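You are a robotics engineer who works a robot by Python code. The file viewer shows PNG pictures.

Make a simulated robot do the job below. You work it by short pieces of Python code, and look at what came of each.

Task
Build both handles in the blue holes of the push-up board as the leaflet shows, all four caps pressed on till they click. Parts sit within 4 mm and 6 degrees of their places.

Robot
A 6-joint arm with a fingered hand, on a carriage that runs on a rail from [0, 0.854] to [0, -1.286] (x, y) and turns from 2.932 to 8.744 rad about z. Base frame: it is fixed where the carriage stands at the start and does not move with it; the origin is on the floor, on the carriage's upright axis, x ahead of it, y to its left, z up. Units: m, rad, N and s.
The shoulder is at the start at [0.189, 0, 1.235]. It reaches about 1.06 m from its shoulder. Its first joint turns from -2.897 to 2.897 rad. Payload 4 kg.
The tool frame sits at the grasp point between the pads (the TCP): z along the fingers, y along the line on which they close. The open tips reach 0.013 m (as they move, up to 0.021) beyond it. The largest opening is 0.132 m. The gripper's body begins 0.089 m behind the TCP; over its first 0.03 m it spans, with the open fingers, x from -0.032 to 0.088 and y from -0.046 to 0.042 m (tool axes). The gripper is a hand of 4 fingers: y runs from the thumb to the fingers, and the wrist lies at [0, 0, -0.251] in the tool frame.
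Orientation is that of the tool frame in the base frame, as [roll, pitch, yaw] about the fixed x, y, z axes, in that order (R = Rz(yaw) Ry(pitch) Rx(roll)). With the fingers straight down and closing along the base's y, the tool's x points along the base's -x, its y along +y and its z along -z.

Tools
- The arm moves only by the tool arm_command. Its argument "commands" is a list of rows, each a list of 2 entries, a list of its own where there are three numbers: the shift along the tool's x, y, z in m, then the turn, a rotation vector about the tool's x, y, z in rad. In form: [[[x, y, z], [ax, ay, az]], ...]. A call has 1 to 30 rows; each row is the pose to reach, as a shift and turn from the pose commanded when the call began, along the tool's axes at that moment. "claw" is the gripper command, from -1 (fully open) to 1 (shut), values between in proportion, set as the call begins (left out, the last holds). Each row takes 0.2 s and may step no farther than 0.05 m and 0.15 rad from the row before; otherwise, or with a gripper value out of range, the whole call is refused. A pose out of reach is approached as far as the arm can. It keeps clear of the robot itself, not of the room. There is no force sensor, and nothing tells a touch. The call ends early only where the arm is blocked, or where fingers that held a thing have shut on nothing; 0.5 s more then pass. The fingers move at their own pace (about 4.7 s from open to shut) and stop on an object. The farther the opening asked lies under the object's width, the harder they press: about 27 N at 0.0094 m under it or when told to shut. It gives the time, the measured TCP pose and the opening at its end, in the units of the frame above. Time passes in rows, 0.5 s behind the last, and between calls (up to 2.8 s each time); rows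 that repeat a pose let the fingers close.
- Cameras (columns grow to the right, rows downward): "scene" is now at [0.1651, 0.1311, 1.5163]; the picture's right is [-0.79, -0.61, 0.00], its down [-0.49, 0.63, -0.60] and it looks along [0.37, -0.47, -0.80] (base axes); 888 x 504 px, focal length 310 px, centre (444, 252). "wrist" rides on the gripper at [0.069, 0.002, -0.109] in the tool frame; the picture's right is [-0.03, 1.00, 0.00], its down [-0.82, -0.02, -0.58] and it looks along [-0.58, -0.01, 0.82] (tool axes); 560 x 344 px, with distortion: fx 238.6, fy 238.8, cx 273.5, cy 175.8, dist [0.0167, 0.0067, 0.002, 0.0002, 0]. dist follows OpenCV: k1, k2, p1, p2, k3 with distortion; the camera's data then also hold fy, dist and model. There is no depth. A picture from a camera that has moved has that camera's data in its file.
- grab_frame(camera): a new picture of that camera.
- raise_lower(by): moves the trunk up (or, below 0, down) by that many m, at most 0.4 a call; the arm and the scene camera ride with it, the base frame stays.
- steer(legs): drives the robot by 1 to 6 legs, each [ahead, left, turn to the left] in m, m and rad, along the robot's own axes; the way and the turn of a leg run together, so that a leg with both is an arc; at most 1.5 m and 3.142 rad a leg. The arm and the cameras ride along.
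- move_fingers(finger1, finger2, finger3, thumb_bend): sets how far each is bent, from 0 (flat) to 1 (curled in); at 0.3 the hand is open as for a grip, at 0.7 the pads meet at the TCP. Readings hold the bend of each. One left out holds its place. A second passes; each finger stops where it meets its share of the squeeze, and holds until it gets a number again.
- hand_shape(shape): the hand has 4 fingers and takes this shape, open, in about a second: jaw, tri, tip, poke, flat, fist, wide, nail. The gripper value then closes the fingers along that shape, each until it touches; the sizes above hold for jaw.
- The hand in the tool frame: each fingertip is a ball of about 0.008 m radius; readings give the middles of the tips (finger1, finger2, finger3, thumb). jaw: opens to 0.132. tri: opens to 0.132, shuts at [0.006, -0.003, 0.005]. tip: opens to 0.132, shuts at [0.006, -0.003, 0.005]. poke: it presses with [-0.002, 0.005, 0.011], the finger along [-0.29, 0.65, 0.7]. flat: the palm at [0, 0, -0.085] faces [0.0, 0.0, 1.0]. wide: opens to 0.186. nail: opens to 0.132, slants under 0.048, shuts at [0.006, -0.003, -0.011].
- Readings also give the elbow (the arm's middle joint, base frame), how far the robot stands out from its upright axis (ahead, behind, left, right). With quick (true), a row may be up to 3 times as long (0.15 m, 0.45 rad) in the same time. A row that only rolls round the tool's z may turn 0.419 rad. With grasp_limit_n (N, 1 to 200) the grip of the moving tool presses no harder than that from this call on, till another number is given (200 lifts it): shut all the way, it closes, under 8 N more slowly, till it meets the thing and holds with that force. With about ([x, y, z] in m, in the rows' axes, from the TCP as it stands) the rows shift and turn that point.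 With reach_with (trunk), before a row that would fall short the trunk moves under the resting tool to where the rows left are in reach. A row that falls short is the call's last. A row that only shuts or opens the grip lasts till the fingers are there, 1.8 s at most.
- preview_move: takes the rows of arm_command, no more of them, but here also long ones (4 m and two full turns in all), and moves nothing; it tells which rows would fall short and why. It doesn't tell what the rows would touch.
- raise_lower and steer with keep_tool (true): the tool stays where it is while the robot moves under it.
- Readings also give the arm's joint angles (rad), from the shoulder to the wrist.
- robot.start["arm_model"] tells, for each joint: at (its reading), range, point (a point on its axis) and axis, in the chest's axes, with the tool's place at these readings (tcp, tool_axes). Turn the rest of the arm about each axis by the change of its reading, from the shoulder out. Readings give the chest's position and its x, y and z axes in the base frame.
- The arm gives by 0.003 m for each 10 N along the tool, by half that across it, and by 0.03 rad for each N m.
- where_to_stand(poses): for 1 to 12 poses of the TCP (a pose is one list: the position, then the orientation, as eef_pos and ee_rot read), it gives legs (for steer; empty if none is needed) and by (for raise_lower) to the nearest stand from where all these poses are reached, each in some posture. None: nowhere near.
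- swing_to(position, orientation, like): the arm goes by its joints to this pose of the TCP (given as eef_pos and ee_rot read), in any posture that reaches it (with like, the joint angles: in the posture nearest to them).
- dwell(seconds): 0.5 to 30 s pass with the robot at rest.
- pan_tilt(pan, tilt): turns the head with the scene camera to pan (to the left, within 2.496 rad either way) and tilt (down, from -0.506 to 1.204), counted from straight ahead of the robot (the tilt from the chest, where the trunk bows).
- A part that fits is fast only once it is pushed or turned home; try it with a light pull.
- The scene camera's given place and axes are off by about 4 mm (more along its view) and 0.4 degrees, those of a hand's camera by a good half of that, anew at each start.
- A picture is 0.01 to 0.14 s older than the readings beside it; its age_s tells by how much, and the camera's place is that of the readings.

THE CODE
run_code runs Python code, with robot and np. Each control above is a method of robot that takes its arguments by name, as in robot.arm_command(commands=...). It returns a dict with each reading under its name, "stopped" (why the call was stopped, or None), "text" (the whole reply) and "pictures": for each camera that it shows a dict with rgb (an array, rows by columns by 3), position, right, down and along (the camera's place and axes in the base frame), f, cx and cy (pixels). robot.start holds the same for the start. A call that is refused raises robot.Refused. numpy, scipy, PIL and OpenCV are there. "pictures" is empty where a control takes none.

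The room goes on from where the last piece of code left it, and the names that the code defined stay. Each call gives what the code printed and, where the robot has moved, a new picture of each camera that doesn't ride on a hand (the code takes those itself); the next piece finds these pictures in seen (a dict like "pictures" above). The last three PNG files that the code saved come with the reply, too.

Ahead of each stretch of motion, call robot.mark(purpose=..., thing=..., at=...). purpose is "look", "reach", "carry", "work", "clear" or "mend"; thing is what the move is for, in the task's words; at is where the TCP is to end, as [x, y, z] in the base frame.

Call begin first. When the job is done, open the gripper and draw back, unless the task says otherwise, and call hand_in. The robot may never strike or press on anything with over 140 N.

Request:
begin()

```text
The code runs in /workdir/runs/start0.
clock: 0.0
eef_pos: [0.3061, -0.4679, 1.0596]
ee_rot: [3.141, 0.001, -3.14]
opening: 0.1319
shape: jaw
bend: [0.3, 0.3, 0.3, 0.3]
fingertips: [[0.018, 0.0736, 0.0061], [-0.0185, 0.0741, 0.0052], [-0.018, -0.0742, 0.0051], [0.0181, -0.0739, 0.0049]]
joint angles: [1.326, 0.475, 0.0, 2.046, 0.0, 0.621, -2.897]
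elbow: [0.2452, -0.2209, 1.596]
trunk travel left (down, up): [-0.549, 0.079]
robot x, y, heading: [-0.0032, 0.002, -0.002]
stands out: [0.356, 0.3, 1.084, 1.516]
chest position: [0.1896, -0.0003, 1.2348]
chest axes: [[1.0, 0.0, 0.0], [0.0, 1.0, 0.0], [0.0, 0.0, 1.0]]
head pan, tilt: [-0.911, 0.93]
at 0 s; pictures: scene
```

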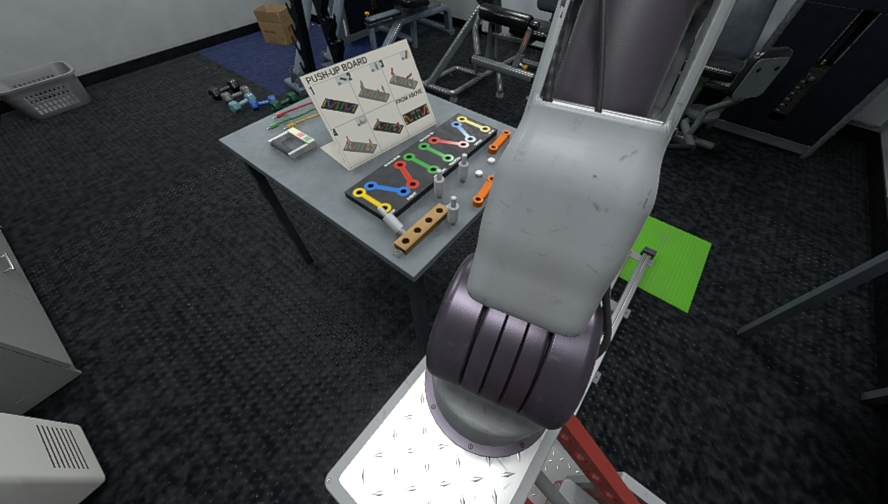

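```python
from PIL import Image
import cv2, json
print({k:(v if k!='pictures' else None) for k,v in robot.start.items()})
s=robot.grab_frame(camera='scene'); w=robot.grab_frame(camera='wrist')
print(s['text']); print(w['text'])
P=s['pictures']['scene']; W=w['pictures']['wrist']
print({k:v for k,v in P.items() if k!='rgb'});print({k:v for k,v in W.items() if k!='rgb'})
def crop(p,x0,y0,x1,y1,sc,name):
    im=Image.fromarray(p['rgb'] if isinstance(p,dict) else p).crop((x0,y0,x1,y1)); im=im.resize((int(im.width*sc),int(im.height*sc)),Image.LANCZOS); im.save(name)
crop(P,280,30,540,280,4,'a.png')
crop(W,0,0,560,344,2,'b.png')
```

```text
{'stopped': None, 'text': 'clock: 0.0\neef_pos: [0.3061, -0.4679, 1.0596]\nee_rot: [3.141, 0.001, -3.14]\nopening: 0.1319\nshape: jaw\nbend: [0.3, 0.3, 0.3, 0.3]\nfingertips: [[0.018, 0.0736, 0.0061], [-0.0185, 0.0741, 0.0052], [-0.018, -0.0742, 0.0051], [0.0181, -0.0739, 0.0049]]\njoint angles: [1.326, 0.475, 0.0, 2.046, 0.0, 0.621, -2.897]\nelbow: [0.2452, -0.2209, 1.596]\ntrunk travel left (down, up): [-0.549, 0.079]\nrobot x, y, heading: [-0.0032, 0.002, -0.002]\nstands out: [0.356, 0.3, 1.084, 1.516]\nchest position: [0.1896, -0.0003, 1.2348]\nchest axes: [[1.0, 0.0, 0.0], [0.0, 1.0, 0.0], [0.0, 0.0, 1.0]]\nhead pan, tilt: [-0.911, 0.93]', 'clock': 0.0, 'eef_pos': [0.3061, -0.4679, 1.0596], 'ee_rot': [3.141, 0.001, -3.14], 'opening': 0.1319, 'shape': 'jaw', 'bend': [0.3, 0.3, 0.3, 0.3], 'fingertips': [[0.018, 0.0736, 0.0061], [-0.0185, 0.0741, 0.0052], [-0.018, -0.0742, 0.0051], [0.0181, -0.0739, 0.0049]], 'joint angles': [1.326, 0.475, 0.0, 2.046, 0.0, 0.621, -2.897], 'elbow': [0.2452, -0.2209, 1.596], 'trunk travel left (down, up)': [-0.549, 0.079], 'robot x, y, heading': [-0.0032, 0.002, -0.002], 'stands out': [0.356, 0.3, 1.084, 1.516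], 'chest position': [0.1896, -0.0003, 1.2348], 'chest axes': [[1.0, 0.0, 0.0], [0.0, 1.0, 0.0], [0.0, 0.0, 1.0]], 'head pan, tilt': [-0.911, 0.93], 'pictures': None, 'arm_model': {'at': [1.3268, 0.47403, 0.0, 2.04535, 0.0, 0.62221, -2.8976], 'range': [[-2.86234, 2.86234], [-1.46608, 2.05949], [0.0, 0.0], [0.03491, 2.56563], [-2.86234, 2.86234], [-2.00713, 2.00713], [-3.00197, 3.00197]], 'point': [[0.0, 0.0, -0.1625], [0.0, 0.0, 0.0], [0.014, -0.0563, 0.1132], [0.0554, -0.2224, 0.359], [0.0802, -0.322, 0.2845], [0.1161, -0.4666, 0.0768], [0.1161, -0.4666, 0.0068]], 'axis': [[0.0, 0.0, -1.0], [0.9704, 0.2415, 0.0], [0.0, 0.0, 0.0], [0.9704, 0.2415, 0.0], [0.1408, -0.5656, -0.8126], [0.9704, 0.2416, 0.0], [0.0, 0.0, -1.0]], 'slides': [False, False, False, False, False, False, False], 'tcp': [0.1161, -0.4666, -0.1746], 'tool_axes': [[-1.0, 0.0, 0.0], [0.0, 1.0, 0.0], [0.0, 0.0, -1.0]]}}
taken
taken
{'position': array([0.1651, 0.1311, 1.5163]), 'right': array([-0.7904, -0.6126,  0.    ]), 'down': array([-0.4913,  0.6338, -0.5975]), 'along': array([ 0.366 , -0.4722, -0.8019]), 'f': 309.5, 'cx': 444.0, 'cy': 252.0, 'age_s': 0.021}
{'position': array([ 0.2356, -0.4644,  1.1702]), 'right': array([0.0242, 0.9997, 0.0013]), 'down': array([ 0.8164, -0.0204,  0.5771]), 'along': array([ 0.577 , -0.0129, -0.8166]), 'f': 238.6, 'cx': 273.5, 'cy': 175.8, 'fy': 238.8, 'dist': array([0.0167, 0.0067, 0.002 , 0.0002, 0.    ]), 'model': 'radial', 'age_s': 0.027}
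at 0 s; pictures: a.png, b.png
```

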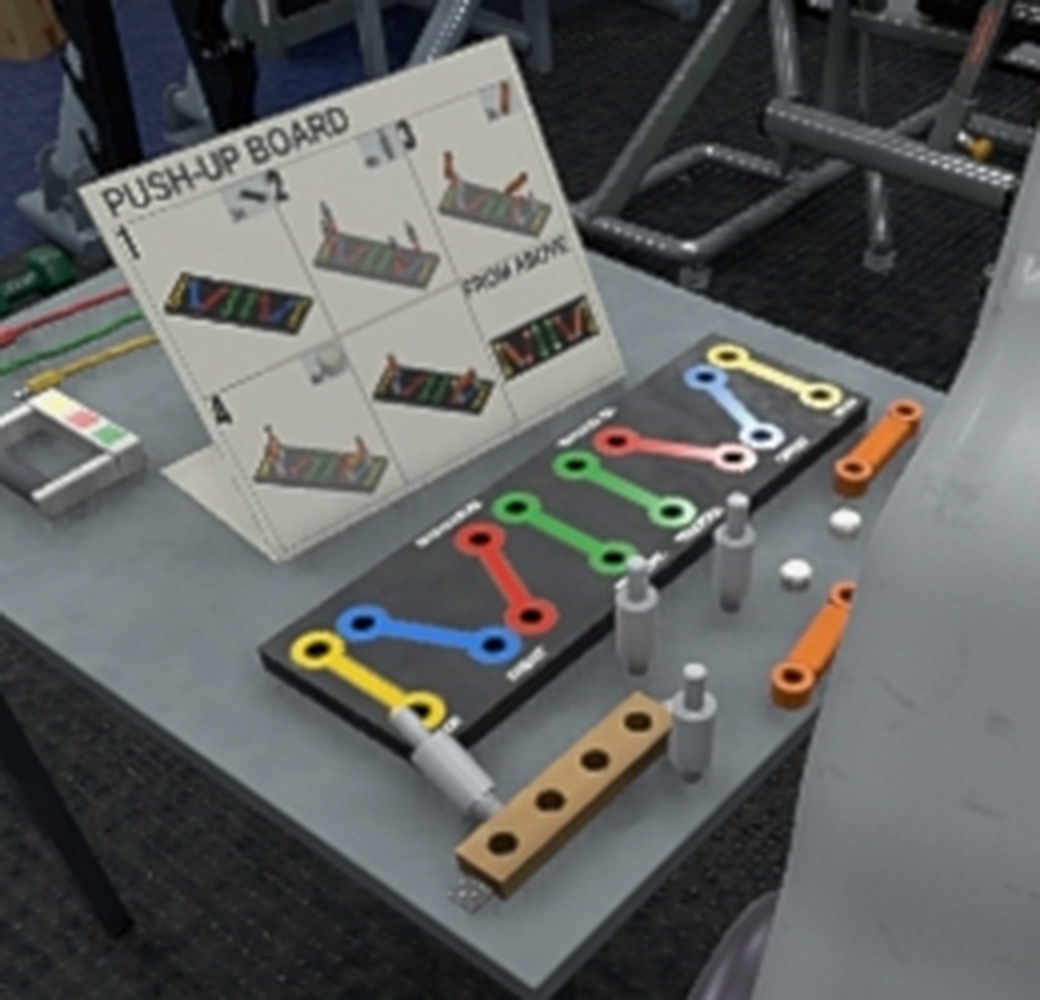

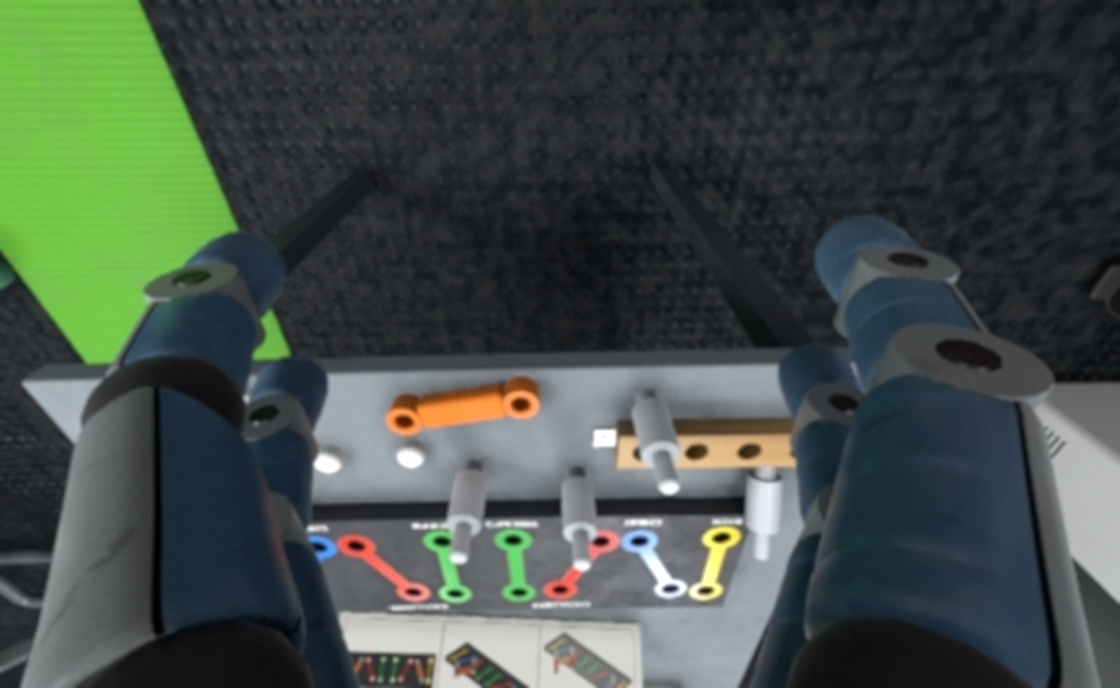

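```python
from scipy.spatial.transform import Rotation as Rot
from scipy.optimize import least_squares
np.set_printoptions(precision=4,suppress=True,linewidth=160)
def Kof(p): return np.array([[p['f'],0,p['cx']],[0,p.get('fy',p['f']),p['cy']],[0,0,1.]])
def Rof(p):
    R=np.array([p['right'],p['down'],p['along']],float)
    u,_,vt=np.linalg.svd(R); return u@vt
def ray(p,u,v):
    if 'dist' in p:
        x,y=cv2.undistortPoints(np.array([[[u,v]]],float),Kof(p),np.array(p['dist'],float))[0,0]
    else: x,y=(u-p['cx'])/p['f'],(v-p['cy'])/p['f']
    d=Rof(p).T@np.array([x,y,1.]); return np.array(p['position'],float),d/np.linalg.norm(d)
def proj(p,X):
    X=np.atleast_2d(np.array(X,float)); c=(X-p['position'])@Rof(p).T
    uv,_=cv2.projectPoints(c,np.zeros(3),np.zeros(3),Kof(p),np.array(p.get('dist',np.zeros(5)),float))
    return uv[:,0,:]
def onz(p,u,v,z):
    o,d=ray(p,u,v); return o+d*(z-o[2])/d[2]
def tri(obs):
    A=np.zeros((3,3));b=np.zeros(3)
    rs=[ray(*o) for o in obs]
    for o,d in rs:
        M=np.eye(3)-np.outer(d,d);A+=M;b+=M@o
    X=np.linalg.solve(A,b)
    return X,[float(np.linalg.norm(np.cross(X-o,d))) for o,d in rs]
P0,W0=P,W
pts={'yN':((420,710),(722,538)),'yF':((317,649),(706,590)),'bF':((362,623),(671,588)),'bN':((493,645),(640,541)),'rN':((532,615),(602,541)),'rF':((480,539),(561,589)),'g1F':((515,508),(519,592)),'g1N':((613,557),(513,540)),'g2F':((576,465),(455,593)),'g2N':((673,511),(441,541)),'r2F':((617,441),(413,592)),'r2N':((733,457),(356,546)),
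'cap1':((796,570),(410,457)),'cap2':((845,518),(328,463)),'h1a':((792,677),(521,403)),'h1b':((846,594),(403,419)),'pAtop':((695,670),(669,487)),'pBtop':((638,563),(583,565)),'pCtop':((738,498),(459,557)),'pAbot':((692,775),(647,397)),'pBbot':((637,668),(576,472)),'pCbot':((731,605),(475,466)),'w2':((595,761),(697,452)),'w3':((550,800),(749,451)),'lyingtip':((400,713),(761,557))}
for k,(a,b) in pts.items():
    X,e=tri([(P,280+a[0]/4-.5,30+a[1]/4-.5),(W,b[0]/2-.5,b[1]/2-.5)]); print(k,X,np.round(e,4))
crop(P,295,35,445,175,8,'a.png')
crop(W,140,170,420,344,4,'b.png')
```

```text
yN [ 0.712  -0.2832  0.8545] [0.0012 0.0012]
yF [ 0.8232 -0.2824  0.8527] [0.0005 0.0005]
bF [ 0.8182 -0.3259  0.8523] [0.0008 0.0008]
bN [ 0.7196 -0.372   0.8517] [0.0016 0.0016]
rN [ 0.7162 -0.415   0.8539] [0.001 0.001]
rF [ 0.8156 -0.4615  0.8531] [0.0012 0.0012]
g1F [ 0.8225 -0.5136  0.8517] [0.0018 0.0018]
g1N [ 0.7131 -0.5139  0.8521] [0.002 0.002]
g2F [ 0.8195 -0.5928  0.8532] [0.0019 0.0019]
g2N [ 0.7106 -0.5936  0.8531] [0.0023 0.0023]
r2F [ 0.8127 -0.6433  0.8543] [0.0022 0.0022]
r2N [ 0.7146 -0.6887  0.8542] [0.0024 0.0024]
cap1 [ 0.5916 -0.6095  0.8381] [0.0024 0.0024]
cap2 [ 0.5949 -0.6912  0.841 ] [0.0021 0.0021]
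h1a [ 0.519  -0.4945  0.8431] [0.0023 0.0023]
h1b [ 0.5396 -0.6063  0.8399] [0.0015 0.0015]
pAtop [ 0.5292 -0.3787  0.9307] [0.0022 0.0022]
pBtop [ 0.6283 -0.4421  0.9329] [0.0024 0.0024]
pCtop [ 0.6145 -0.5492  0.9331] [0.0015 0.0015]
pAbot [ 0.5286 -0.3774  0.8263] [0.0028 0.0028]
pBbot [ 0.6323 -0.4429  0.826 ] [0.0024 0.0024]
pCbot [ 0.615 -0.548  0.83 ] [0.0029 0.0029]
w2 [ 0.5807 -0.3285  0.8483] [0.0022 0.0022]
w3 [ 0.5812 -0.2792  0.8484] [0.0015 0.0015]
lyingtip [ 0.698  -0.2546  0.8844] [0.0024 0.0024]
at 0 s; pictures: a.png, b.png
```

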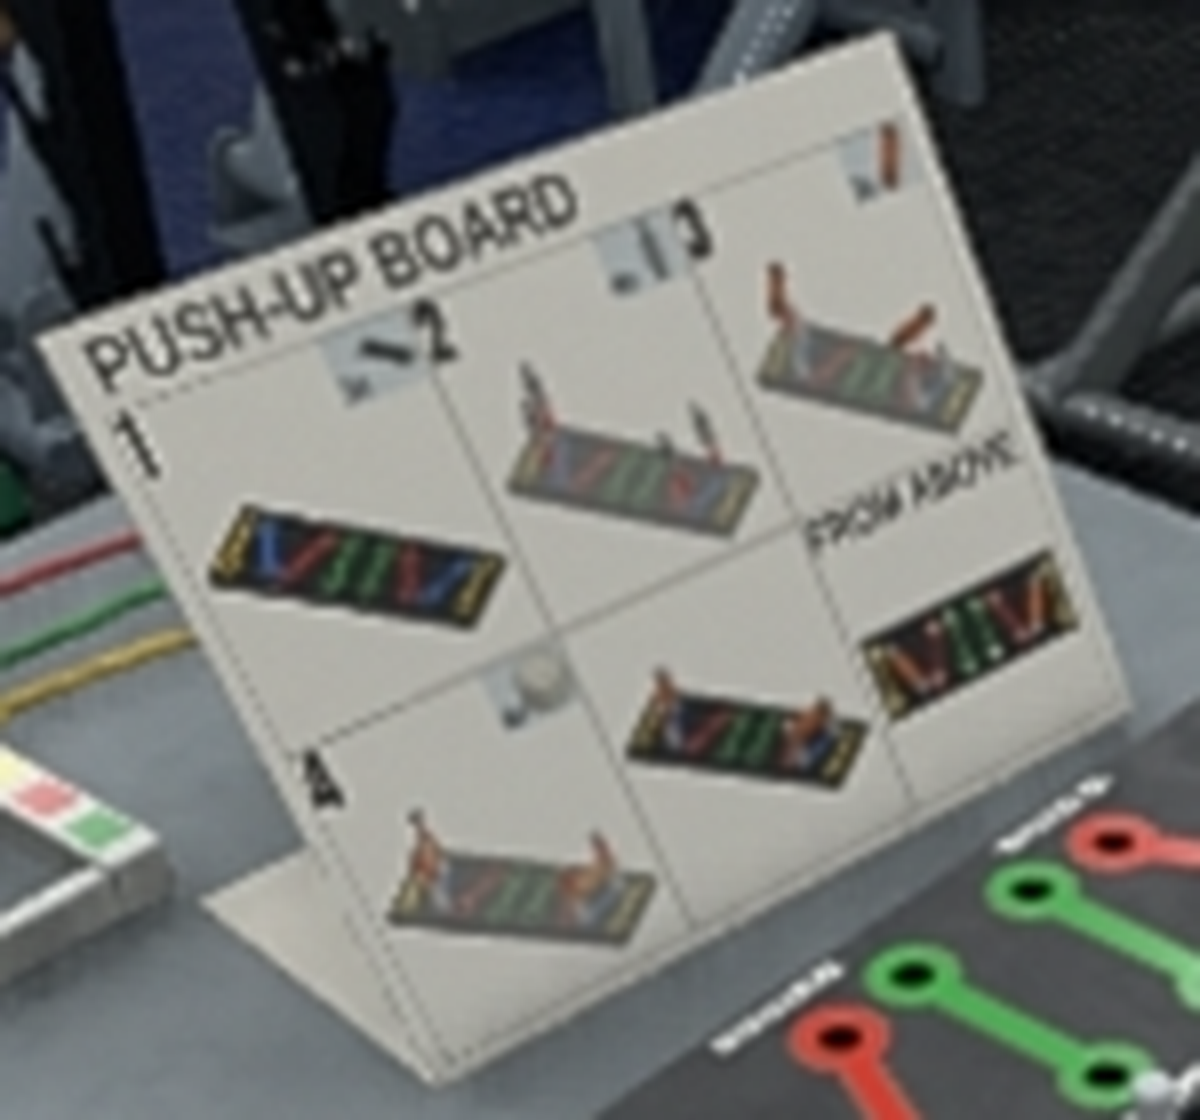

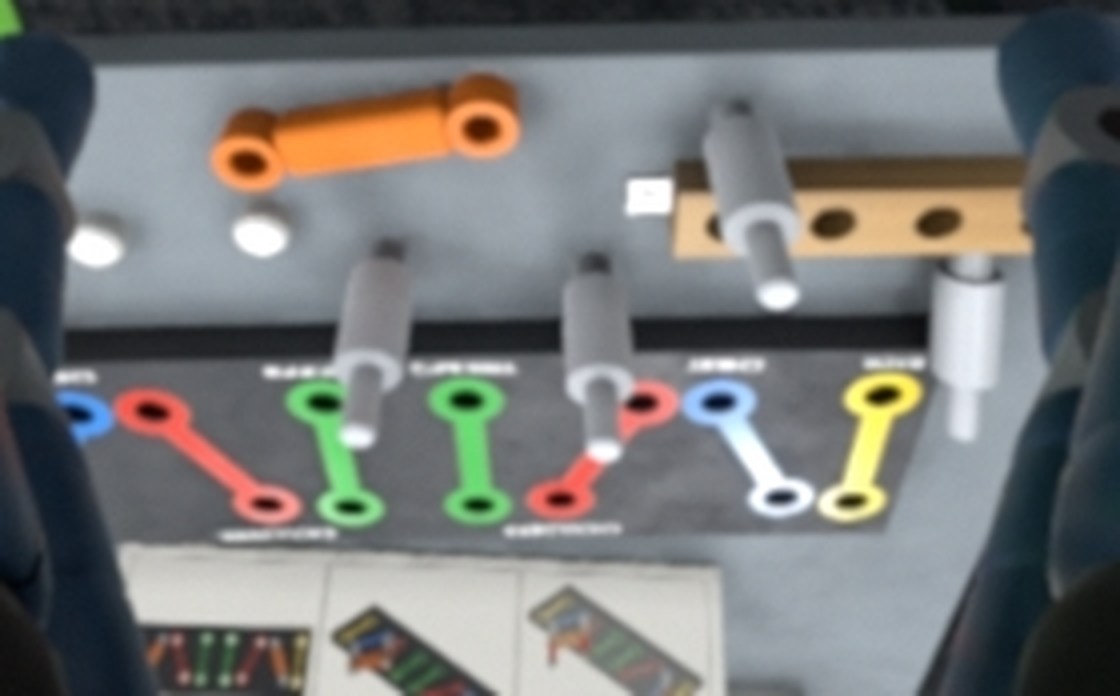

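```python
dn=[np.pi,0,np.pi]
print(robot.where_to_stand(poses=[[0.82,-0.326,1.0]+dn,[0.82,-0.78,1.0]+dn,[0.82,-0.78,0.88]+dn,[0.53,-0.55,0.835]+dn,[0.65,-0.255,0.85]+dn,[0.58,-0.85,0.835]+dn])['text'])
robot.mark(purpose='reach',thing='push-up board',at=[0.306,-1.0,1.06])
r=robot.steer(legs=[[0,-0.55,0]]); print(r['text'])
r=robot.pan_tilt(pan=-0.2,tilt=0.88); print(r['text'])
P1=robot.grab_frame(camera='scene')['pictures']['scene']; W1=robot.grab_frame(camera='wrist')['pictures']['wrist']
print({k:v for k,v in P1.items() if k!='rgb'})
crop(P1,270,90,630,370,4,'a.png')
crop(W1,0,0,560,344,2,'b.png')
```

```text
legs: [[-0.0001, -0.3754, 0.0], [0.0, 0.0, -0.524]]
by: -0.1
clock: 3.2
eef_pos: [0.3029, -1.0194, 1.0588]
ee_rot: [3.14, 0.001, 3.137]
opening: 0.1319
shape: jaw
bend: [0.3, 0.3, 0.3, 0.3]
fingertips: [[0.018, 0.0736, 0.0061], [-0.0185, 0.0741, 0.0052], [-0.018, -0.0742, 0.0051], [0.0181, -0.0739, 0.0049]]
joint angles: [1.326, 0.475, 0.0, 2.046, 0.0, 0.623, -2.897]
elbow: [0.2454, -0.7756, 1.5925]
trunk travel left (down, up): [-0.549, 0.079]
robot x, y, heading: [-0.0001, -0.552, -0.011]
stands out: [0.356, 0.3, 1.636, 0.966]
chest position: [0.1887, -0.5521, 1.235]
chest axes: [[1.0, -0.0044, 0.0], [0.0044, 1.0, 0.0], [0.0, 0.0, 1.0]]
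head pan, tilt: [-0.911, 0.93]
clock: 4.7
eef_pos: [0.3029, -1.0198, 1.0588]
ee_rot: [3.14, 0.001, 3.137]
opening: 0.1319
shape: jaw
bend: [0.3, 0.3, 0.3, 0.3]
fingertips: [[0.018, 0.0736, 0.0061], [-0.0185, 0.0741, 0.0052], [-0.018, -0.0742, 0.0051], [0.0181, -0.0739, 0.0049]]
joint angles: [1.326, 0.475, 0.0, 2.046, 0.0, 0.621, -2.897]
elbow: [0.2431, -0.776, 1.5911]
trunk travel left (down, up): [-0.549, 0.079]
robot x, y, heading: [-0.0001, -0.5524, -0.011]
stands out: [0.356, 0.3, 1.636, 0.965]
chest position: [0.1886, -0.5525, 1.235]
chest axes: [[1.0, -0.0045, 0.0], [0.0045, 1.0, 0.0], [0.0, 0.0, 1.0]]
head pan, tilt: [-0.202, 0.881]
{'position': array([ 0.1955, -0.3782,  1.5201]), 'right': array([-0.2051, -0.9787,  0.    ]), 'down': array([-0.7552,  0.1583, -0.6361]), 'along': array([ 0.6226, -0.1305, -0.7716]), 'f': 309.5, 'cx': 444.0, 'cy': 252.0, 'age_s': 0.017}
at 5 s; pictures: scene, a.png, b.png
```

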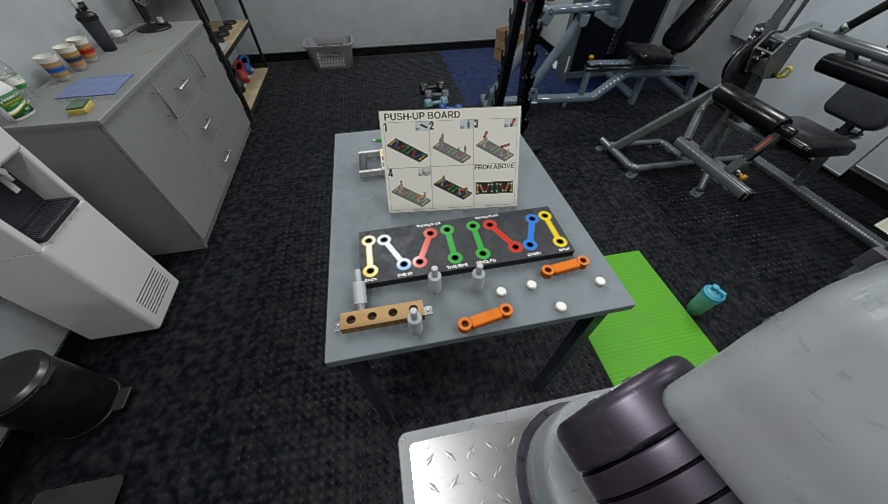

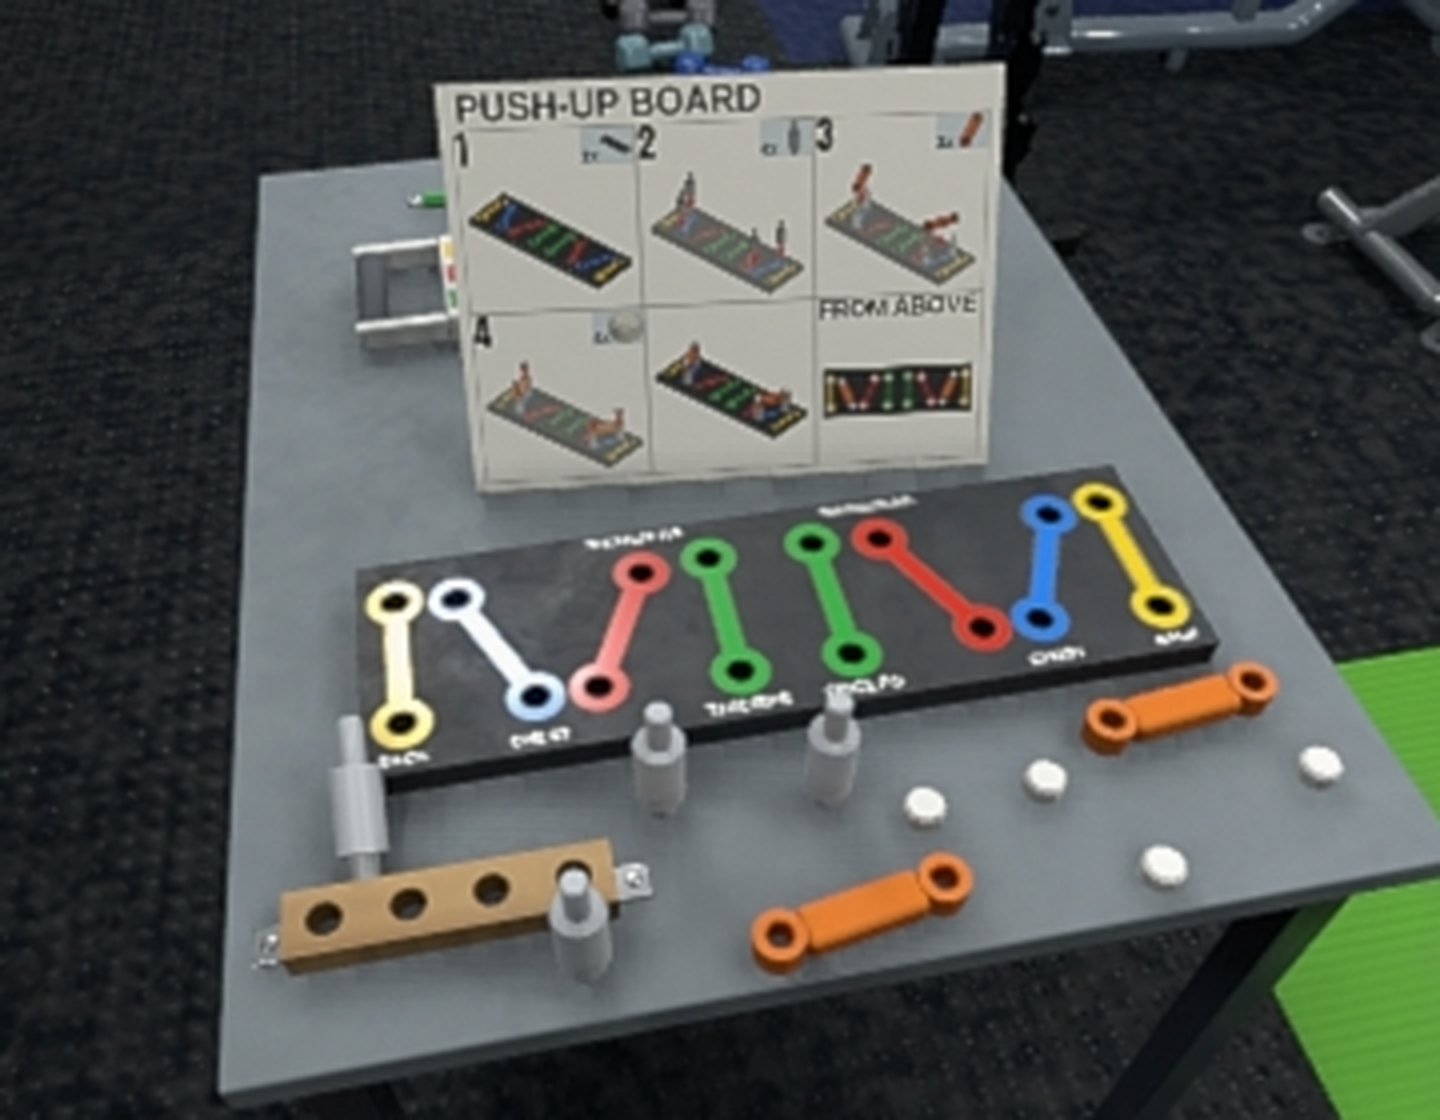

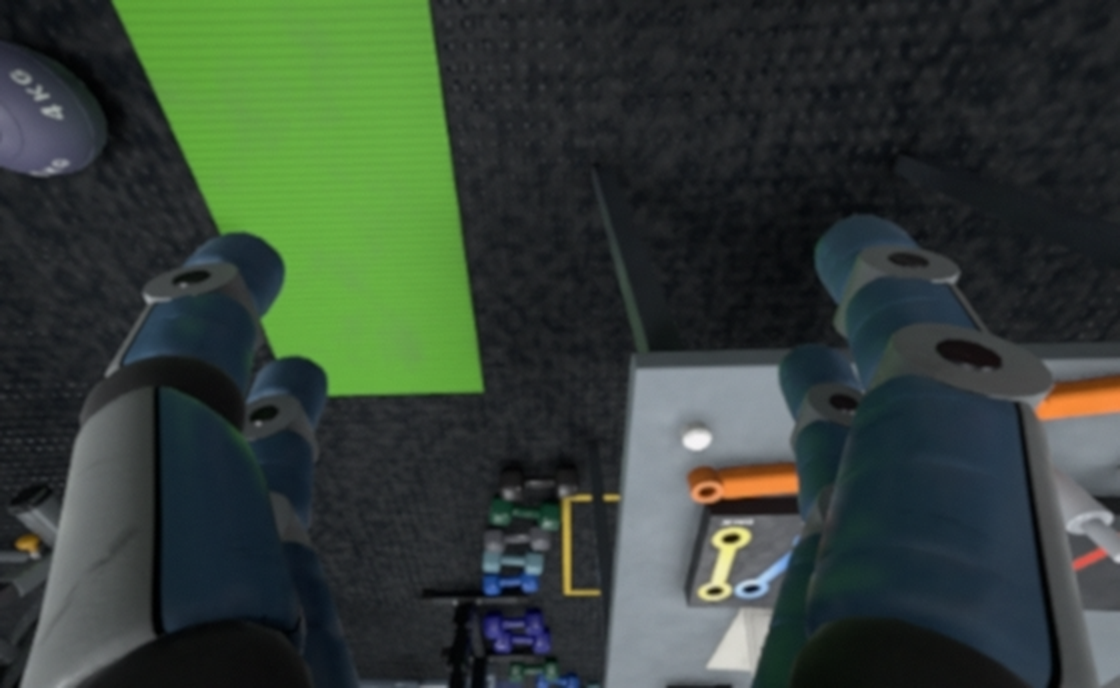

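```python
def grab(cam,n=6):
    ps=[robot.grab_frame(camera=cam)['pictures'][cam] for _ in range(n)]
    p=dict(ps[-1]); p['rgb']=np.clip(np.mean([q['rgb'].astype(float) for q in ps],0)+.5,0,255).astype(np.uint8)
    p['sd']=float(np.std([q['rgb'].astype(float) for q in ps],0).mean())
    return p
P1=grab('scene'); print(P1['sd'],P1['position'])
crop(P1,375,100,525,215,9,'a.png')
im=Image.new('RGB',(1500,600))
for i,(p,b) in enumerate([(P0,(368,196,418,256)),(P1,(335,260,385,320)),(W0,(355,225,405,285))]):
    im.paste(Image.fromarray(p['rgb']).crop(b).resize((500,600),Image.BICUBIC),(500*i,0))
im.save('b.png')
```

```text
0.6621525257476655 [ 0.1955 -0.3782  1.5201]
at 5 s; pictures: a.png, b.png
```

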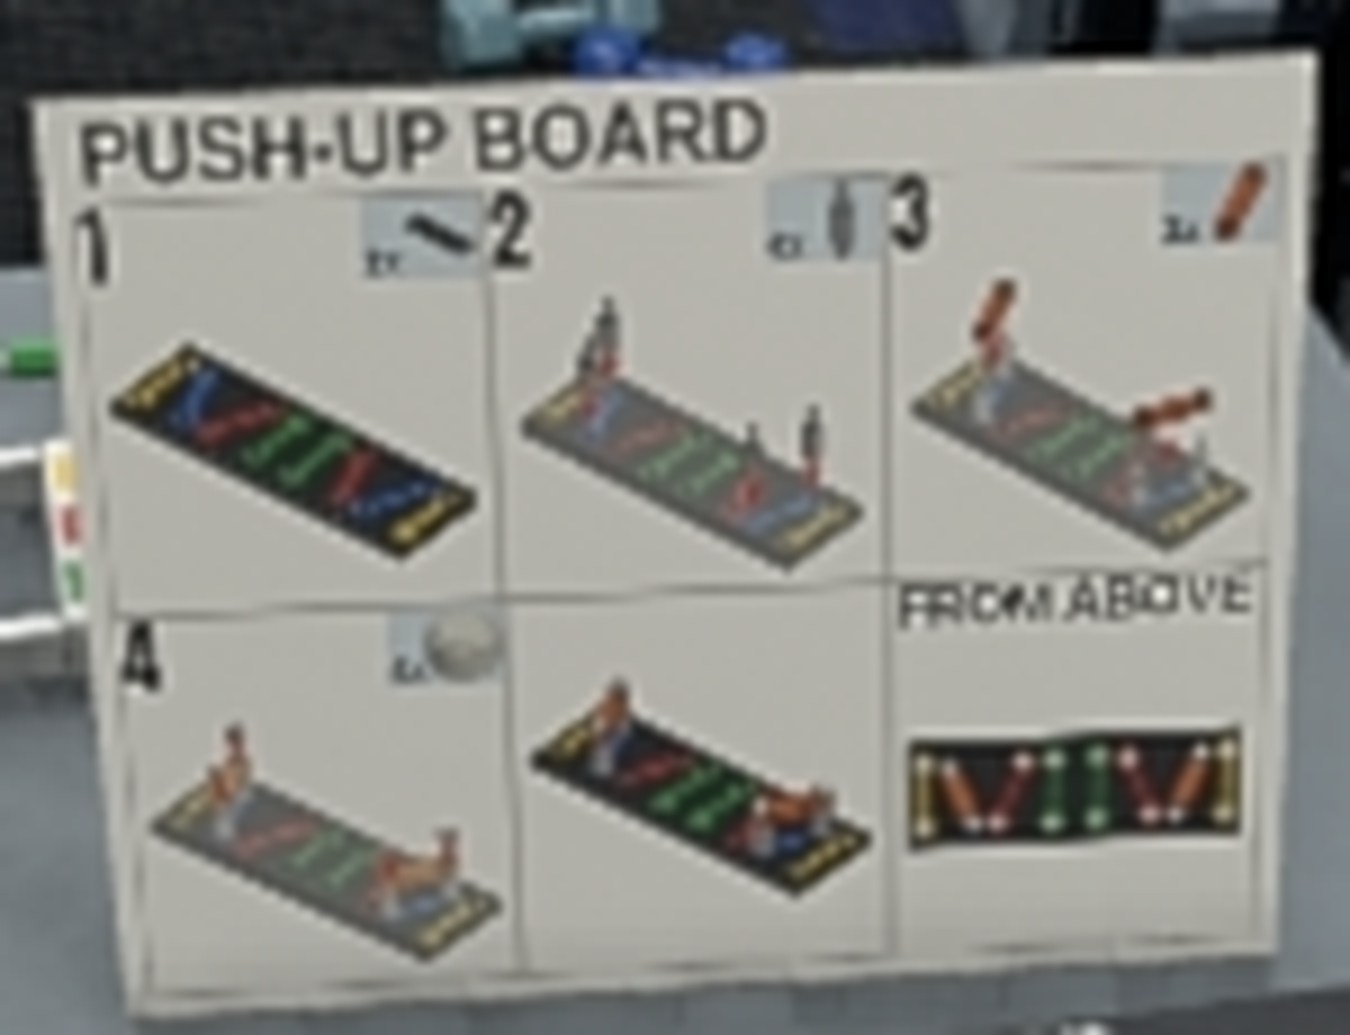

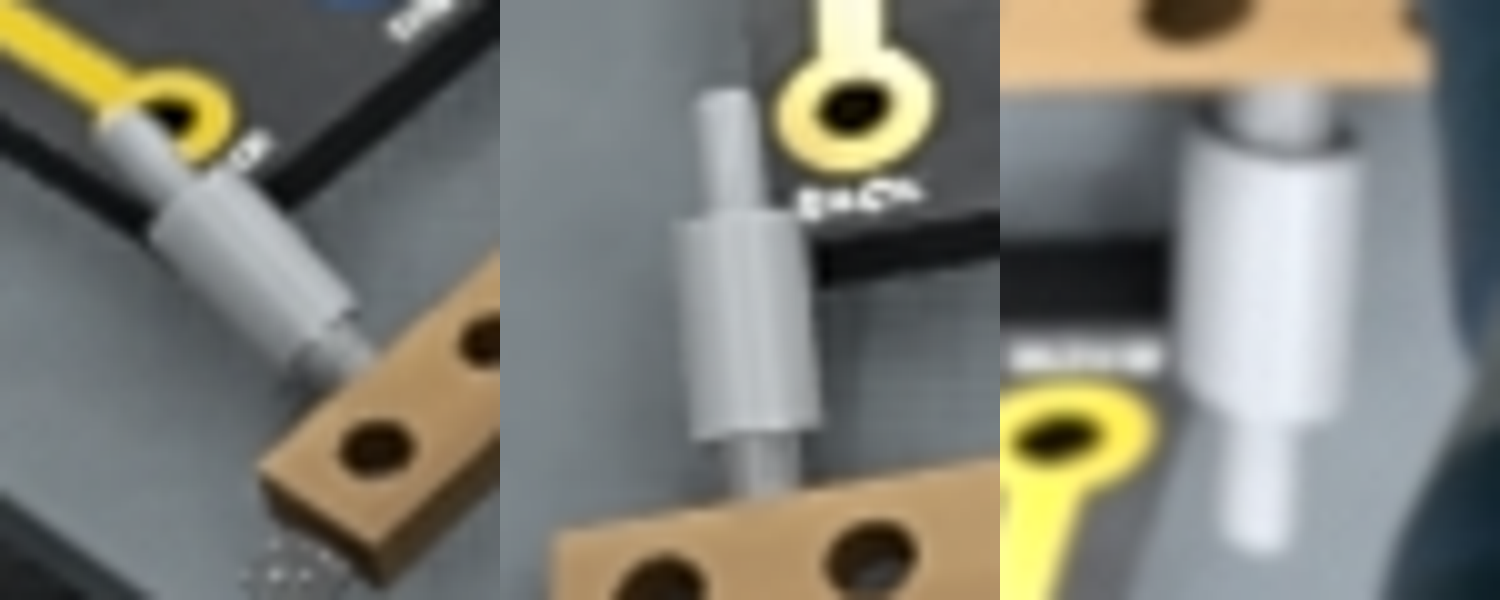

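```python
from scipy import ndimage as ndi
def blob(p,u,v,rad=5,dark=True,up=8,frac=.5,ch=None):
    x0,y0=int(round(u))-rad,int(round(v))-rad
    a=p['rgb'][y0:y0+2*rad+1,x0:x0+2*rad+1].astype(float)
    g=a.max(2) if ch is None else a[...,ch]
    g=cv2.resize(g,None,fx=up,fy=up,interpolation=cv2.INTER_CUBIC)
    if not dark: g=255-g
    c=g.shape[0]//2; k=max(2,rad//3)*up
    sub=g[c-k:c+k,c-k:c+k]; iy,ix=np.unravel_index(sub.argmin(),sub.shape); iy+=c-k; ix+=c-k
    th=g[iy,ix]+(np.percentile(g,75)-g[iy,ix])*frac
    lab,_=ndi.label(g<th); m=lab==lab[iy,ix]
    ys,xs=np.nonzero(m)
    return x0+(xs.mean()+.5)/up-.5,y0+(ys.mean()+.5)/up-.5
H={'yN':[0.712,-0.2832],'yF':[0.8232,-0.2824],'bF':[0.8182,-0.3259],'bN':[0.7196,-0.372],'rN':[0.7162,-0.415],'rF':[0.8156,-0.4615],'g1F':[0.8225,-0.5136],'g1N':[0.7131,-0.5139],'g2F':[0.8195,-0.5928],'g2N':[0.7106,-0.5936],'r2F':[0.8127,-0.6433],'r2N':[0.7146,-0.6887],'b2N':[0.716,-0.732],'b2F':[0.815,-0.779],'y2F':[0.82,-0.822],'y2N':[0.71,-0.822]}
H3={}
for k,xy in H.items():
    ob=[]
    for p in (P0,P1):
        u,v=proj(p,xy+[0.853])[0]; u,v=blob(p,u,v,4); u,v=blob(p,u,v,4); ob.append((p,u,v))
    X,e=tri(ob); H3[k]=X; print(k,X,np.round(e,4),onz(P1,ob[1][1],ob[1][2],0.853))
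def c0(a): return (P0,368+a[0]/10-.5,196+a[1]/10-.5)
def c1(a): return (P1,335+(a[0]-500)/10-.5,260+a[1]/10-.5)
def c2(a): return (W0,355+(a[0]-1000)/10-.5,225+a[1]/10-.5)
print('tip',tri([c0((117,123)),c1((723,95)),c2((1258,540))]))
print('bodytop',tri([c0((195,203)),c1((740,220)),c2((1257,405))]))
print('bodybot',tri([c0((322,338)),c1((758,433)),c2((1273,130))]))
def q(a,z): return onz(P1,270+a[0]/4-.5,90+a[1]/4-.5,z)
for k,a,z in [('cap1',(925,803),.84),('cap2',(1046,775),.84),('cap3',(1165,863),.84),('cap4',(1322,762),.84),('h1a',(779,934),.843),('h1b',(945,877),.843),('h2a',(1111,719),.843),('h2b',(1252,680),.843),('A',(573,881),.932),('B',(657,713),.932),('C',(839,703),.932)]: print(k,q(a,z))
def e0(a): return (P0,280+a[0]/4-.5,30+a[1]/4-.5)
def e1(a): return (P1,270+a[0]/4-.5,90+a[1]/4-.5)
for k,a,b in [('leafTL',(80,190),(435,85)),('leafTR',(503,37),(1005,65)),('leafBL',(278,562),(478,492)),('leafBR',(626,378),(988,463)),('tabNL',(535,987),(220,1093)),('A',(695,670),(573,881)),('B',(638,563),(657,713)),('C',(738,498),(839,703)),('h2a',(853,468),(1111,719)),('h2b',(905,410),(1252,680)),('rack1',(503,843),(323,917)),('rack4',(637,721),(574,876)),('rackFL',(456,851),(280,894)),('rackFR',(641,692),(609,840))]: print(k,tri([e0(a),e1(b)]))
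```

```text
yN [ 0.7135 -0.2847  0.8506] [0.0004 0.0004] [ 0.7122 -0.285   0.853 ]
yF [ 0.8275 -0.2852  0.847 ] [0.0001 0.0001] [ 0.822 -0.286  0.853]
bF [ 0.8221 -0.3292  0.8466] [0.0002 0.0002] [ 0.8164 -0.3296  0.853 ]
bN [ 0.7214 -0.3749  0.8466] [0. 0.] [ 0.7165 -0.3749  0.853 ]
rN [ 0.7207 -0.4185  0.8466] [0.0001 0.0001] [ 0.7158 -0.4181  0.853 ]
rF [ 0.8204 -0.466   0.8463] [0.0001 0.0001] [ 0.8141 -0.4652  0.853 ]
g1F [ 0.8253 -0.5181  0.8461] [0.0001 0.0001] [ 0.8188 -0.5167  0.853 ]
g1N [ 0.7154 -0.5176  0.8453] [0.0001 0.0001] [ 0.7096 -0.516   0.853 ]
g2F [ 0.8252 -0.5986  0.845 ] [0. 0.] [ 0.8178 -0.596   0.853 ]
g2N [ 0.7146 -0.5976  0.8453] [0. 0.] [ 0.7086 -0.5951  0.853 ]
r2F [ 0.8193 -0.6505  0.845 ] [0.0001 0.0001] [ 0.812  -0.6473  0.853 ]
r2N [ 0.7196 -0.6968  0.8441] [0.0001 0.0001] [ 0.7125 -0.6926  0.853 ]
b2N [ 0.7184 -0.74    0.845 ] [0.0001 0.0001] [ 0.7121 -0.7357  0.853 ]
b2F [ 0.8178 -0.7872  0.8448] [0. 0.] [ 0.8102 -0.7823  0.853 ]
y2F [ 0.8229 -0.8315  0.8444] [0.0001 0.0001] [ 0.8147 -0.8256  0.853 ]
y2N [ 0.7128 -0.8311  0.844 ] [0.0001 0.0001] [ 0.7058 -0.8251  0.853 ]
tip (array([ 0.6992, -0.255 ,  0.8842]), [0.003042019589667795, 0.0017999445457038442, 0.0027062561403964703])
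bodytop (array([ 0.6715, -0.2554,  0.8697]), [0.0037553969402719352, 0.0019311216660988701, 0.004365618363178418])
bodybot (array([ 0.6243, -0.2532,  0.8425]), [0.0013727581489103506, 0.0010668610295757784, 0.0014271999714477075])
cap1 [ 0.5888 -0.6105  0.84  ]
cap2 [ 0.5931 -0.6952  0.84  ]
cap3 [ 0.5161 -0.7429  0.84  ]
cap4 [ 0.5653 -0.8781  0.84  ]
h1a [ 0.5172 -0.495   0.843 ]
h1b [ 0.5333 -0.6044  0.843 ]
h2a [ 0.6251 -0.7542  0.843 ]
h2b [ 0.6364 -0.864   0.843 ]
A [ 0.5274 -0.3796  0.932 ]
B [ 0.6278 -0.444   0.932 ]
C [ 0.6128 -0.5513  0.932 ]
leafTL (array([ 1.104 , -0.3735,  1.0868]), [0.000657204218218532, 0.0006572042182184639])
leafTR (array([ 1.059 , -0.7948,  1.0821]), [1.5365872649467098e-05, 1.536587264941633e-05])
leafBL (array([ 0.9583, -0.3547,  0.8241]), [0.0008715028697632175, 0.0008715028697630564])
leafBR (array([ 0.9122, -0.7781,  0.8151]), [0.0013442608007307568, 0.0013442608007306414])
tabNL (array([ 0.4977, -0.1653,  0.8207]), [0.00015077572453544815, 0.00015077572453543628])
A (array([ 0.5294, -0.3796,  0.9274]), [0.0004934558681553439, 0.0004934558681550873])
B (array([ 0.6303, -0.4445,  0.9278]), [0.00044386369352536714, 0.00044386369352542043])
C (array([ 0.6161, -0.5525,  0.9282]), [0.0004608604815567391, 0.000460860481556661])
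h2a (array([ 0.6272, -0.7559,  0.8401]), [0.00017685009050770218, 0.00017685009050762257])
h2b (array([ 0.6388, -0.8667,  0.8391]), [0.00011261309292684844, 0.00011261309292676807])
rack1 (array([ 0.5818, -0.2299,  0.8461]), [0.0006331562238347353, 0.0006331562238347635])
rack4 (array([ 0.5814, -0.3809,  0.8435]), [0.0006507488087363855, 0.0006507488087364162])
rackFL (array([ 0.6027, -0.2047,  0.8463]), [0.0006614721469305956, 0.0006614721469303935])
rackFR (array([ 0.5989, -0.406 ,  0.8455]), [0.0010893411213756565, 0.0010893411213756502])
at 5 s; pictures: none, as the robot has not moved
```

```python
from scipy.spatial.transform import Slerp
AM=robot.start['arm_model']
def fk(qs):
    T=np.eye(4)
    for i in range(7):
        ax=np.array(AM['axis'][i],float)
        if np.linalg.norm(ax)<.5: continue
        ax/=np.linalg.norm(ax); R=Rot.from_rotvec(ax*(qs[i]-AM['at'][i])).as_matrix(); p=np.array(AM['point'][i])
        M=np.eye(4);M[:3,:3]=R;M[:3,3]=p-R@p;T=T@M
    return T[:3,:3]@np.array(AM['tcp'])+T[:3,3],T[:3,:3]@np.array(AM['tool_axes']).T
RD=np.diag([-1.,1,-1])
def Rz(a): return Rot.from_euler('z',a,degrees=True).as_matrix()
def Ry(a): return Rot.from_euler('y',a,degrees=True).as_matrix()
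def Rx(a): return Rot.from_euler('x',a,degrees=True).as_matrix()
def meas(r): return np.array(r['eef_pos']),Rot.from_euler('xyz',r['ee_rot']).as_matrix()
S={'p':meas(r)[0],'R':meas(r)[1],'r':r}
def cl(op): return float(np.clip(1-2*op/0.132,-1,1))
def path(wps,step=0.045,rstep=0.13,blend=0.04,ease=True):
    ps=[S['p']]+[np.array(w[0],float) for w in wps]; Rs=[S['R']]
    for w in wps: Rs.append(Rs[-1] if w[1] is None else w[1])
    L=[max(np.linalg.norm(ps[i+1]-ps[i])/step,Rot.from_matrix(Rs[i].T@Rs[i+1]).magnitude()/rstep,1e-4) for i in range(len(wps))]
    s=np.r_[0,np.cumsum(L)]; tot=s[-1]; ps=np.array(ps); sl=Slerp(s,Rot.from_matrix(Rs))
    n=max(1,int(np.ceil(tot-1e-6)))
    while True:
        v=np.array([min(1,(i+1)/2.5,(n-i)/2.5) if ease else 1 for i in range(n)],float)
        if v.sum()>=tot-1e-6: break
        n+=1
    ts=np.minimum(np.cumsum(v)/v.sum()*tot,tot); out=[]
    for t in ts:
        h=min(blend/step,t,tot-t); tt=np.clip(np.linspace(t-h,t+h,15),0,tot)
        out.append((np.array([np.interp(tt,s,ps[:,k]).mean() for k in range(3)]),sl(tt).mean().as_matrix()))
    return out
def rows(pl): return [[(S['R'].T@(p-S['p'])).tolist(),Rot.from_matrix(S['R'].T@R).as_rotvec().tolist()] for p,R in pl]
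def report(r):
    p,R=meas(r)
    print('t',r['clock'],'cmd',S['p'],'meas',p,'d_mm',np.round((p-S['p'])*1e3,1),'drot',np.round(Rot.from_matrix(R@S['R'].T).as_rotvec(),4),'open',r['opening'],'bend',r['bend'],'stop',r['stopped'])
def run(pl,**kw):
    r=robot.arm_command(commands=rows(pl),**kw); S['p'],S['R']=pl[-1]; S['r']=r; report(r)
    if r['stopped']: print(r['text']); S['p'],S['R']=meas(r)
    return r
def go(wps,step=0.045,rstep=0.13,blend=0.04,ease=True,hold=0,**kw):
    pl=path(wps,step,rstep,blend,ease); return run(pl+[pl[-1]]*hold,**kw)
def prev(wps,**kw): 
    pl=path(wps,**kw); print(len(pl),robot.preview_move(commands=rows(pl))['text'])
PICS={'W0':W0,'W1':W1}
def snap(name,fn='w.png',sc=2.5):
    p=grab('wrist',4); p['tcp'],p['R']=meas(S['r']); p['cmd']=(S['p'].copy(),S['R'].copy()); p['q']=S['r']['joint angles']; PICS[name]=p
    print(name,'cam in tool',p['R'].T@(p['position']-p['tcp']),'in cmd',S['R'].T@(p['position']-S['p']))
    if fn: crop(p,0,0,560,344,sc,fn)
    return p
robot.mark(purpose='reach',thing='post',at=[0.615,-0.551,0.883])
wp=[([0.56,-0.64,1.04],RD),([0.615,-0.551,0.99],RD)]
prev(wp)
r=go(wp,claw=cl(0.066)); print(r['text'])
snap('C1');
```

```text
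15 every row is in reach
fingertips at the last pose, as now bent (base frame): [[0.597, -0.477, 0.985], [0.633, -0.477, 0.985], [0.633, -0.625, 0.985], [0.597, -0.625, 0.985]]
t 8.2 cmd [ 0.615 -0.551  0.99 ] meas [ 0.615  -0.5527  0.9904] d_mm [-0.  -1.7  0.4] drot [-0.0006 -0.001  -0.0046] open 0.0655 bend [0.5, 0.5, 0.5, 0.5] stop None
clock: 8.2
eef_pos: [0.615, -0.5527, 0.9904]
ee_rot: [-3.141, 0.001, 3.137]
opening: 0.0655
shape: jaw
bend: [0.5, 0.5, 0.5, 0.5]
fingertips: [[0.0186, 0.0401, 0.0053], [-0.0177, 0.0398, 0.0049], [-0.0189, -0.0411, 0.0051], [0.0176, -0.0413, 0.0066]]
joint angles: [-0.007, 0.541, 0.0, 2.229, -0.005, 0.372, -1.56]
elbow: [0.4433, -0.5533, 1.5768]
joints allow a turn about the tool's z of: [4.538, -1.396]
trunk travel left (down, up): [-0.549, 0.079]
robot x, y, heading: [-0.0001, -0.5524, -0.011]
stands out: [0.664, 0.3, 1.636, 0.965]
chest position: [0.1885, -0.5525, 1.2351]
chest axes: [[1.0, -0.0045, 0.0001], [0.0045, 1.0, 0.0], [-0.0001, 0.0, 1.0]]
head pan, tilt: [-0.202, 0.881]
C1 cam in tool [ 0.0686  0.0019 -0.1101] in cmd [ 0.0687  0.0006 -0.1104]
at 8 s; pictures: scene, w.png
```

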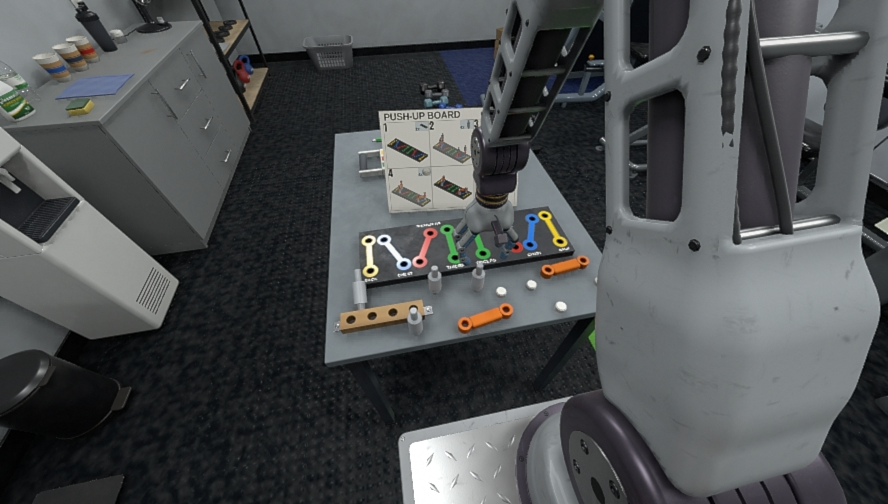

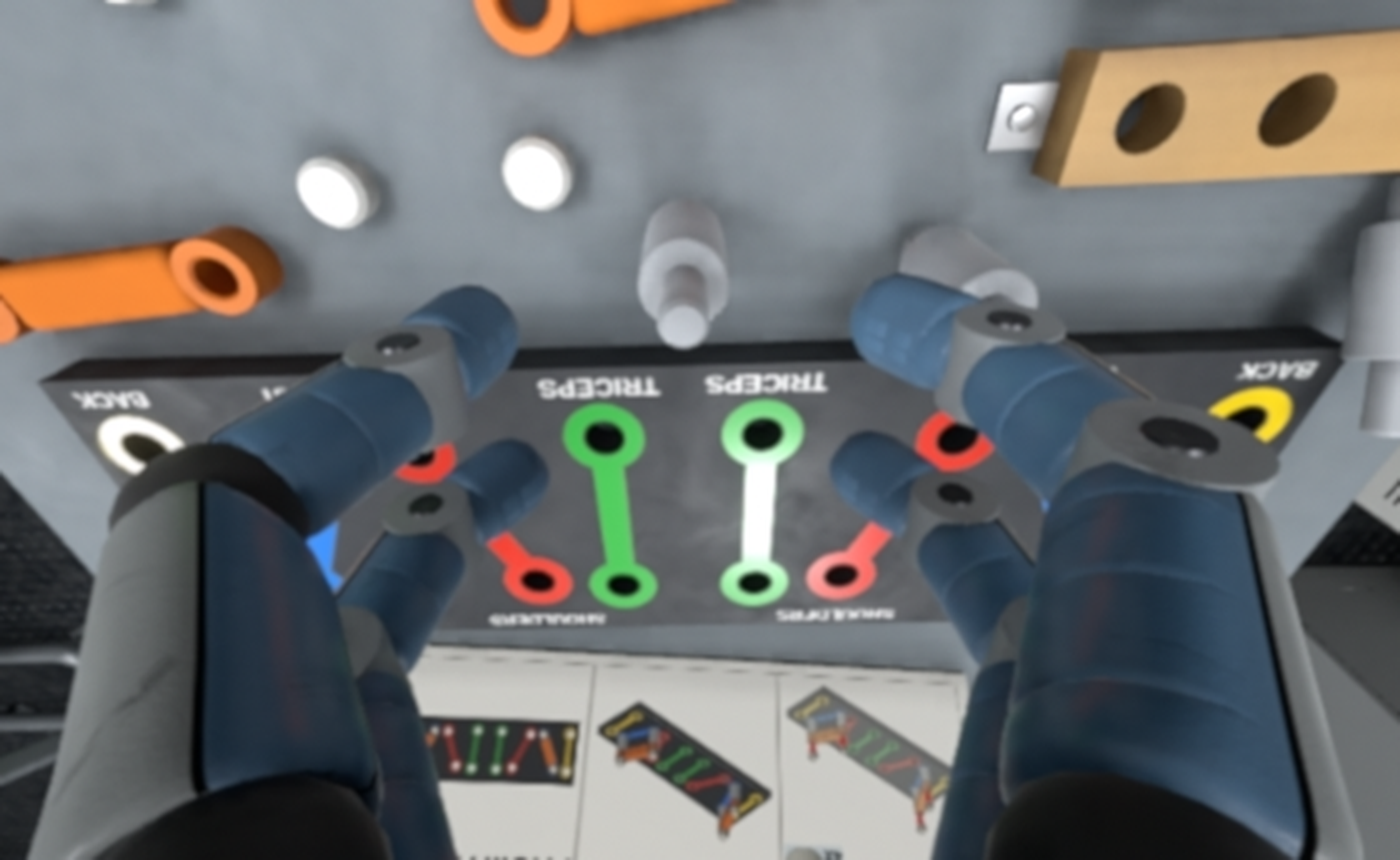

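```python
C1=PICS['C1']
def wp_(p,a,sc=2.5): return (p,a[0]/sc-.5,a[1]/sc-.5)
def fkw(r):
    p,R=fk(r['joint angles']); A=np.array(r['chest axes']).T; return np.array(r['chest position'])+A@p,A@R
print(fkw(S['r'])[0],Rot.from_matrix(fkw(S['r'])[1]).as_euler('xyz'))
for k in ['g1N','g2N','g1F','g2F','rF','r2F']:
    ob=[]
    for p,rad in ((C1,12),(W0,6),(P1,4)):
        u,v=proj(p,H3[k]+[-.002,.002,.003])[0]; u,v=blob(p,u,v,rad); u,v=blob(p,u,v,rad); ob.append((p,u,v))
    print(k,tri(ob[:2]),onz(*ob[0],0.848))
print(tri([wp_(C1,(683,325)),wp_(W0,(459,557),2)]),tri([wp_(C1,(683,325)),e1((839,703)),e0((738,498))]))
def circ(c,r,ax=(0,0,1),n=48):
    ax=np.array(ax,float);ax/=np.linalg.norm(ax); a=np.cross(ax,[0,1,0.01]);a/=np.linalg.norm(a);b=np.cross(ax,a)
    t=np.linspace(0,2*np.pi,n+1); return np.array(c)+r*(np.outer(np.cos(t),a)+np.outer(np.sin(t),b))
def over(p,curves,box,sc,fn,gam=1.0):
    x0,y0,x1,y1=box; src=(255*(p['rgb']/255.)**gam).astype(np.uint8)
    im=np.array(Image.fromarray(src).crop(box).resize((int((x1-x0)*sc),int((y1-y0)*sc)),Image.BICUBIC))
    for c in curves:
        uv=(proj(p,c)+.5-[x0,y0])*sc
        for a in uv: cv2.circle(im,(int(round(a[0]-.5)),int(round(a[1]-.5))),1,(255,0,255),-1)
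    if fn: Image.fromarray(im).save(fn)
    return im
over(C1,[],(190,45,330,195),7,'a.png');
```

```text
[ 0.6149 -0.5519  0.9908] [-3.1398 -0.0003  3.1379]
g1N (array([ 0.7214, -0.5157,  0.8488]), [0.0006693276792418823, 0.0006693276792418449]) [ 0.7216 -0.5162  0.848 ]
g2N (array([ 0.7214, -0.5966,  0.849 ]), [0.001074128567252616, 0.0010741285672525287]) [ 0.7218 -0.5978  0.848 ]
g1F (array([ 0.8352, -0.5156,  0.8472]), [0.0005185126622900368, 0.0005185126622898247]) [ 0.8338 -0.5161  0.848 ]
g2F (array([ 0.8348, -0.597 ,  0.8475]), [0.0008830029865186228, 0.0008830029865186564]) [ 0.8338 -0.5977  0.848 ]
rF (array([ 0.829 , -0.463 ,  0.8479]), [0.00040187895692410933, 0.0004018789569240198]) [ 0.8284 -0.4634  0.848 ]
r2F (array([ 0.8284, -0.6493,  0.8482]), [0.0010265289316521559, 0.0010265289316521901]) [ 0.8286 -0.6505  0.848 ]
(array([ 0.6241, -0.5528,  0.9285]), [0.0009371879327071784, 0.0009371879327071609]) (array([ 0.6202, -0.5542,  0.9261]), [0.004256078720799399, 0.002676499151773984, 0.002154287187270121])
at 8 s; pictures: a.png
```

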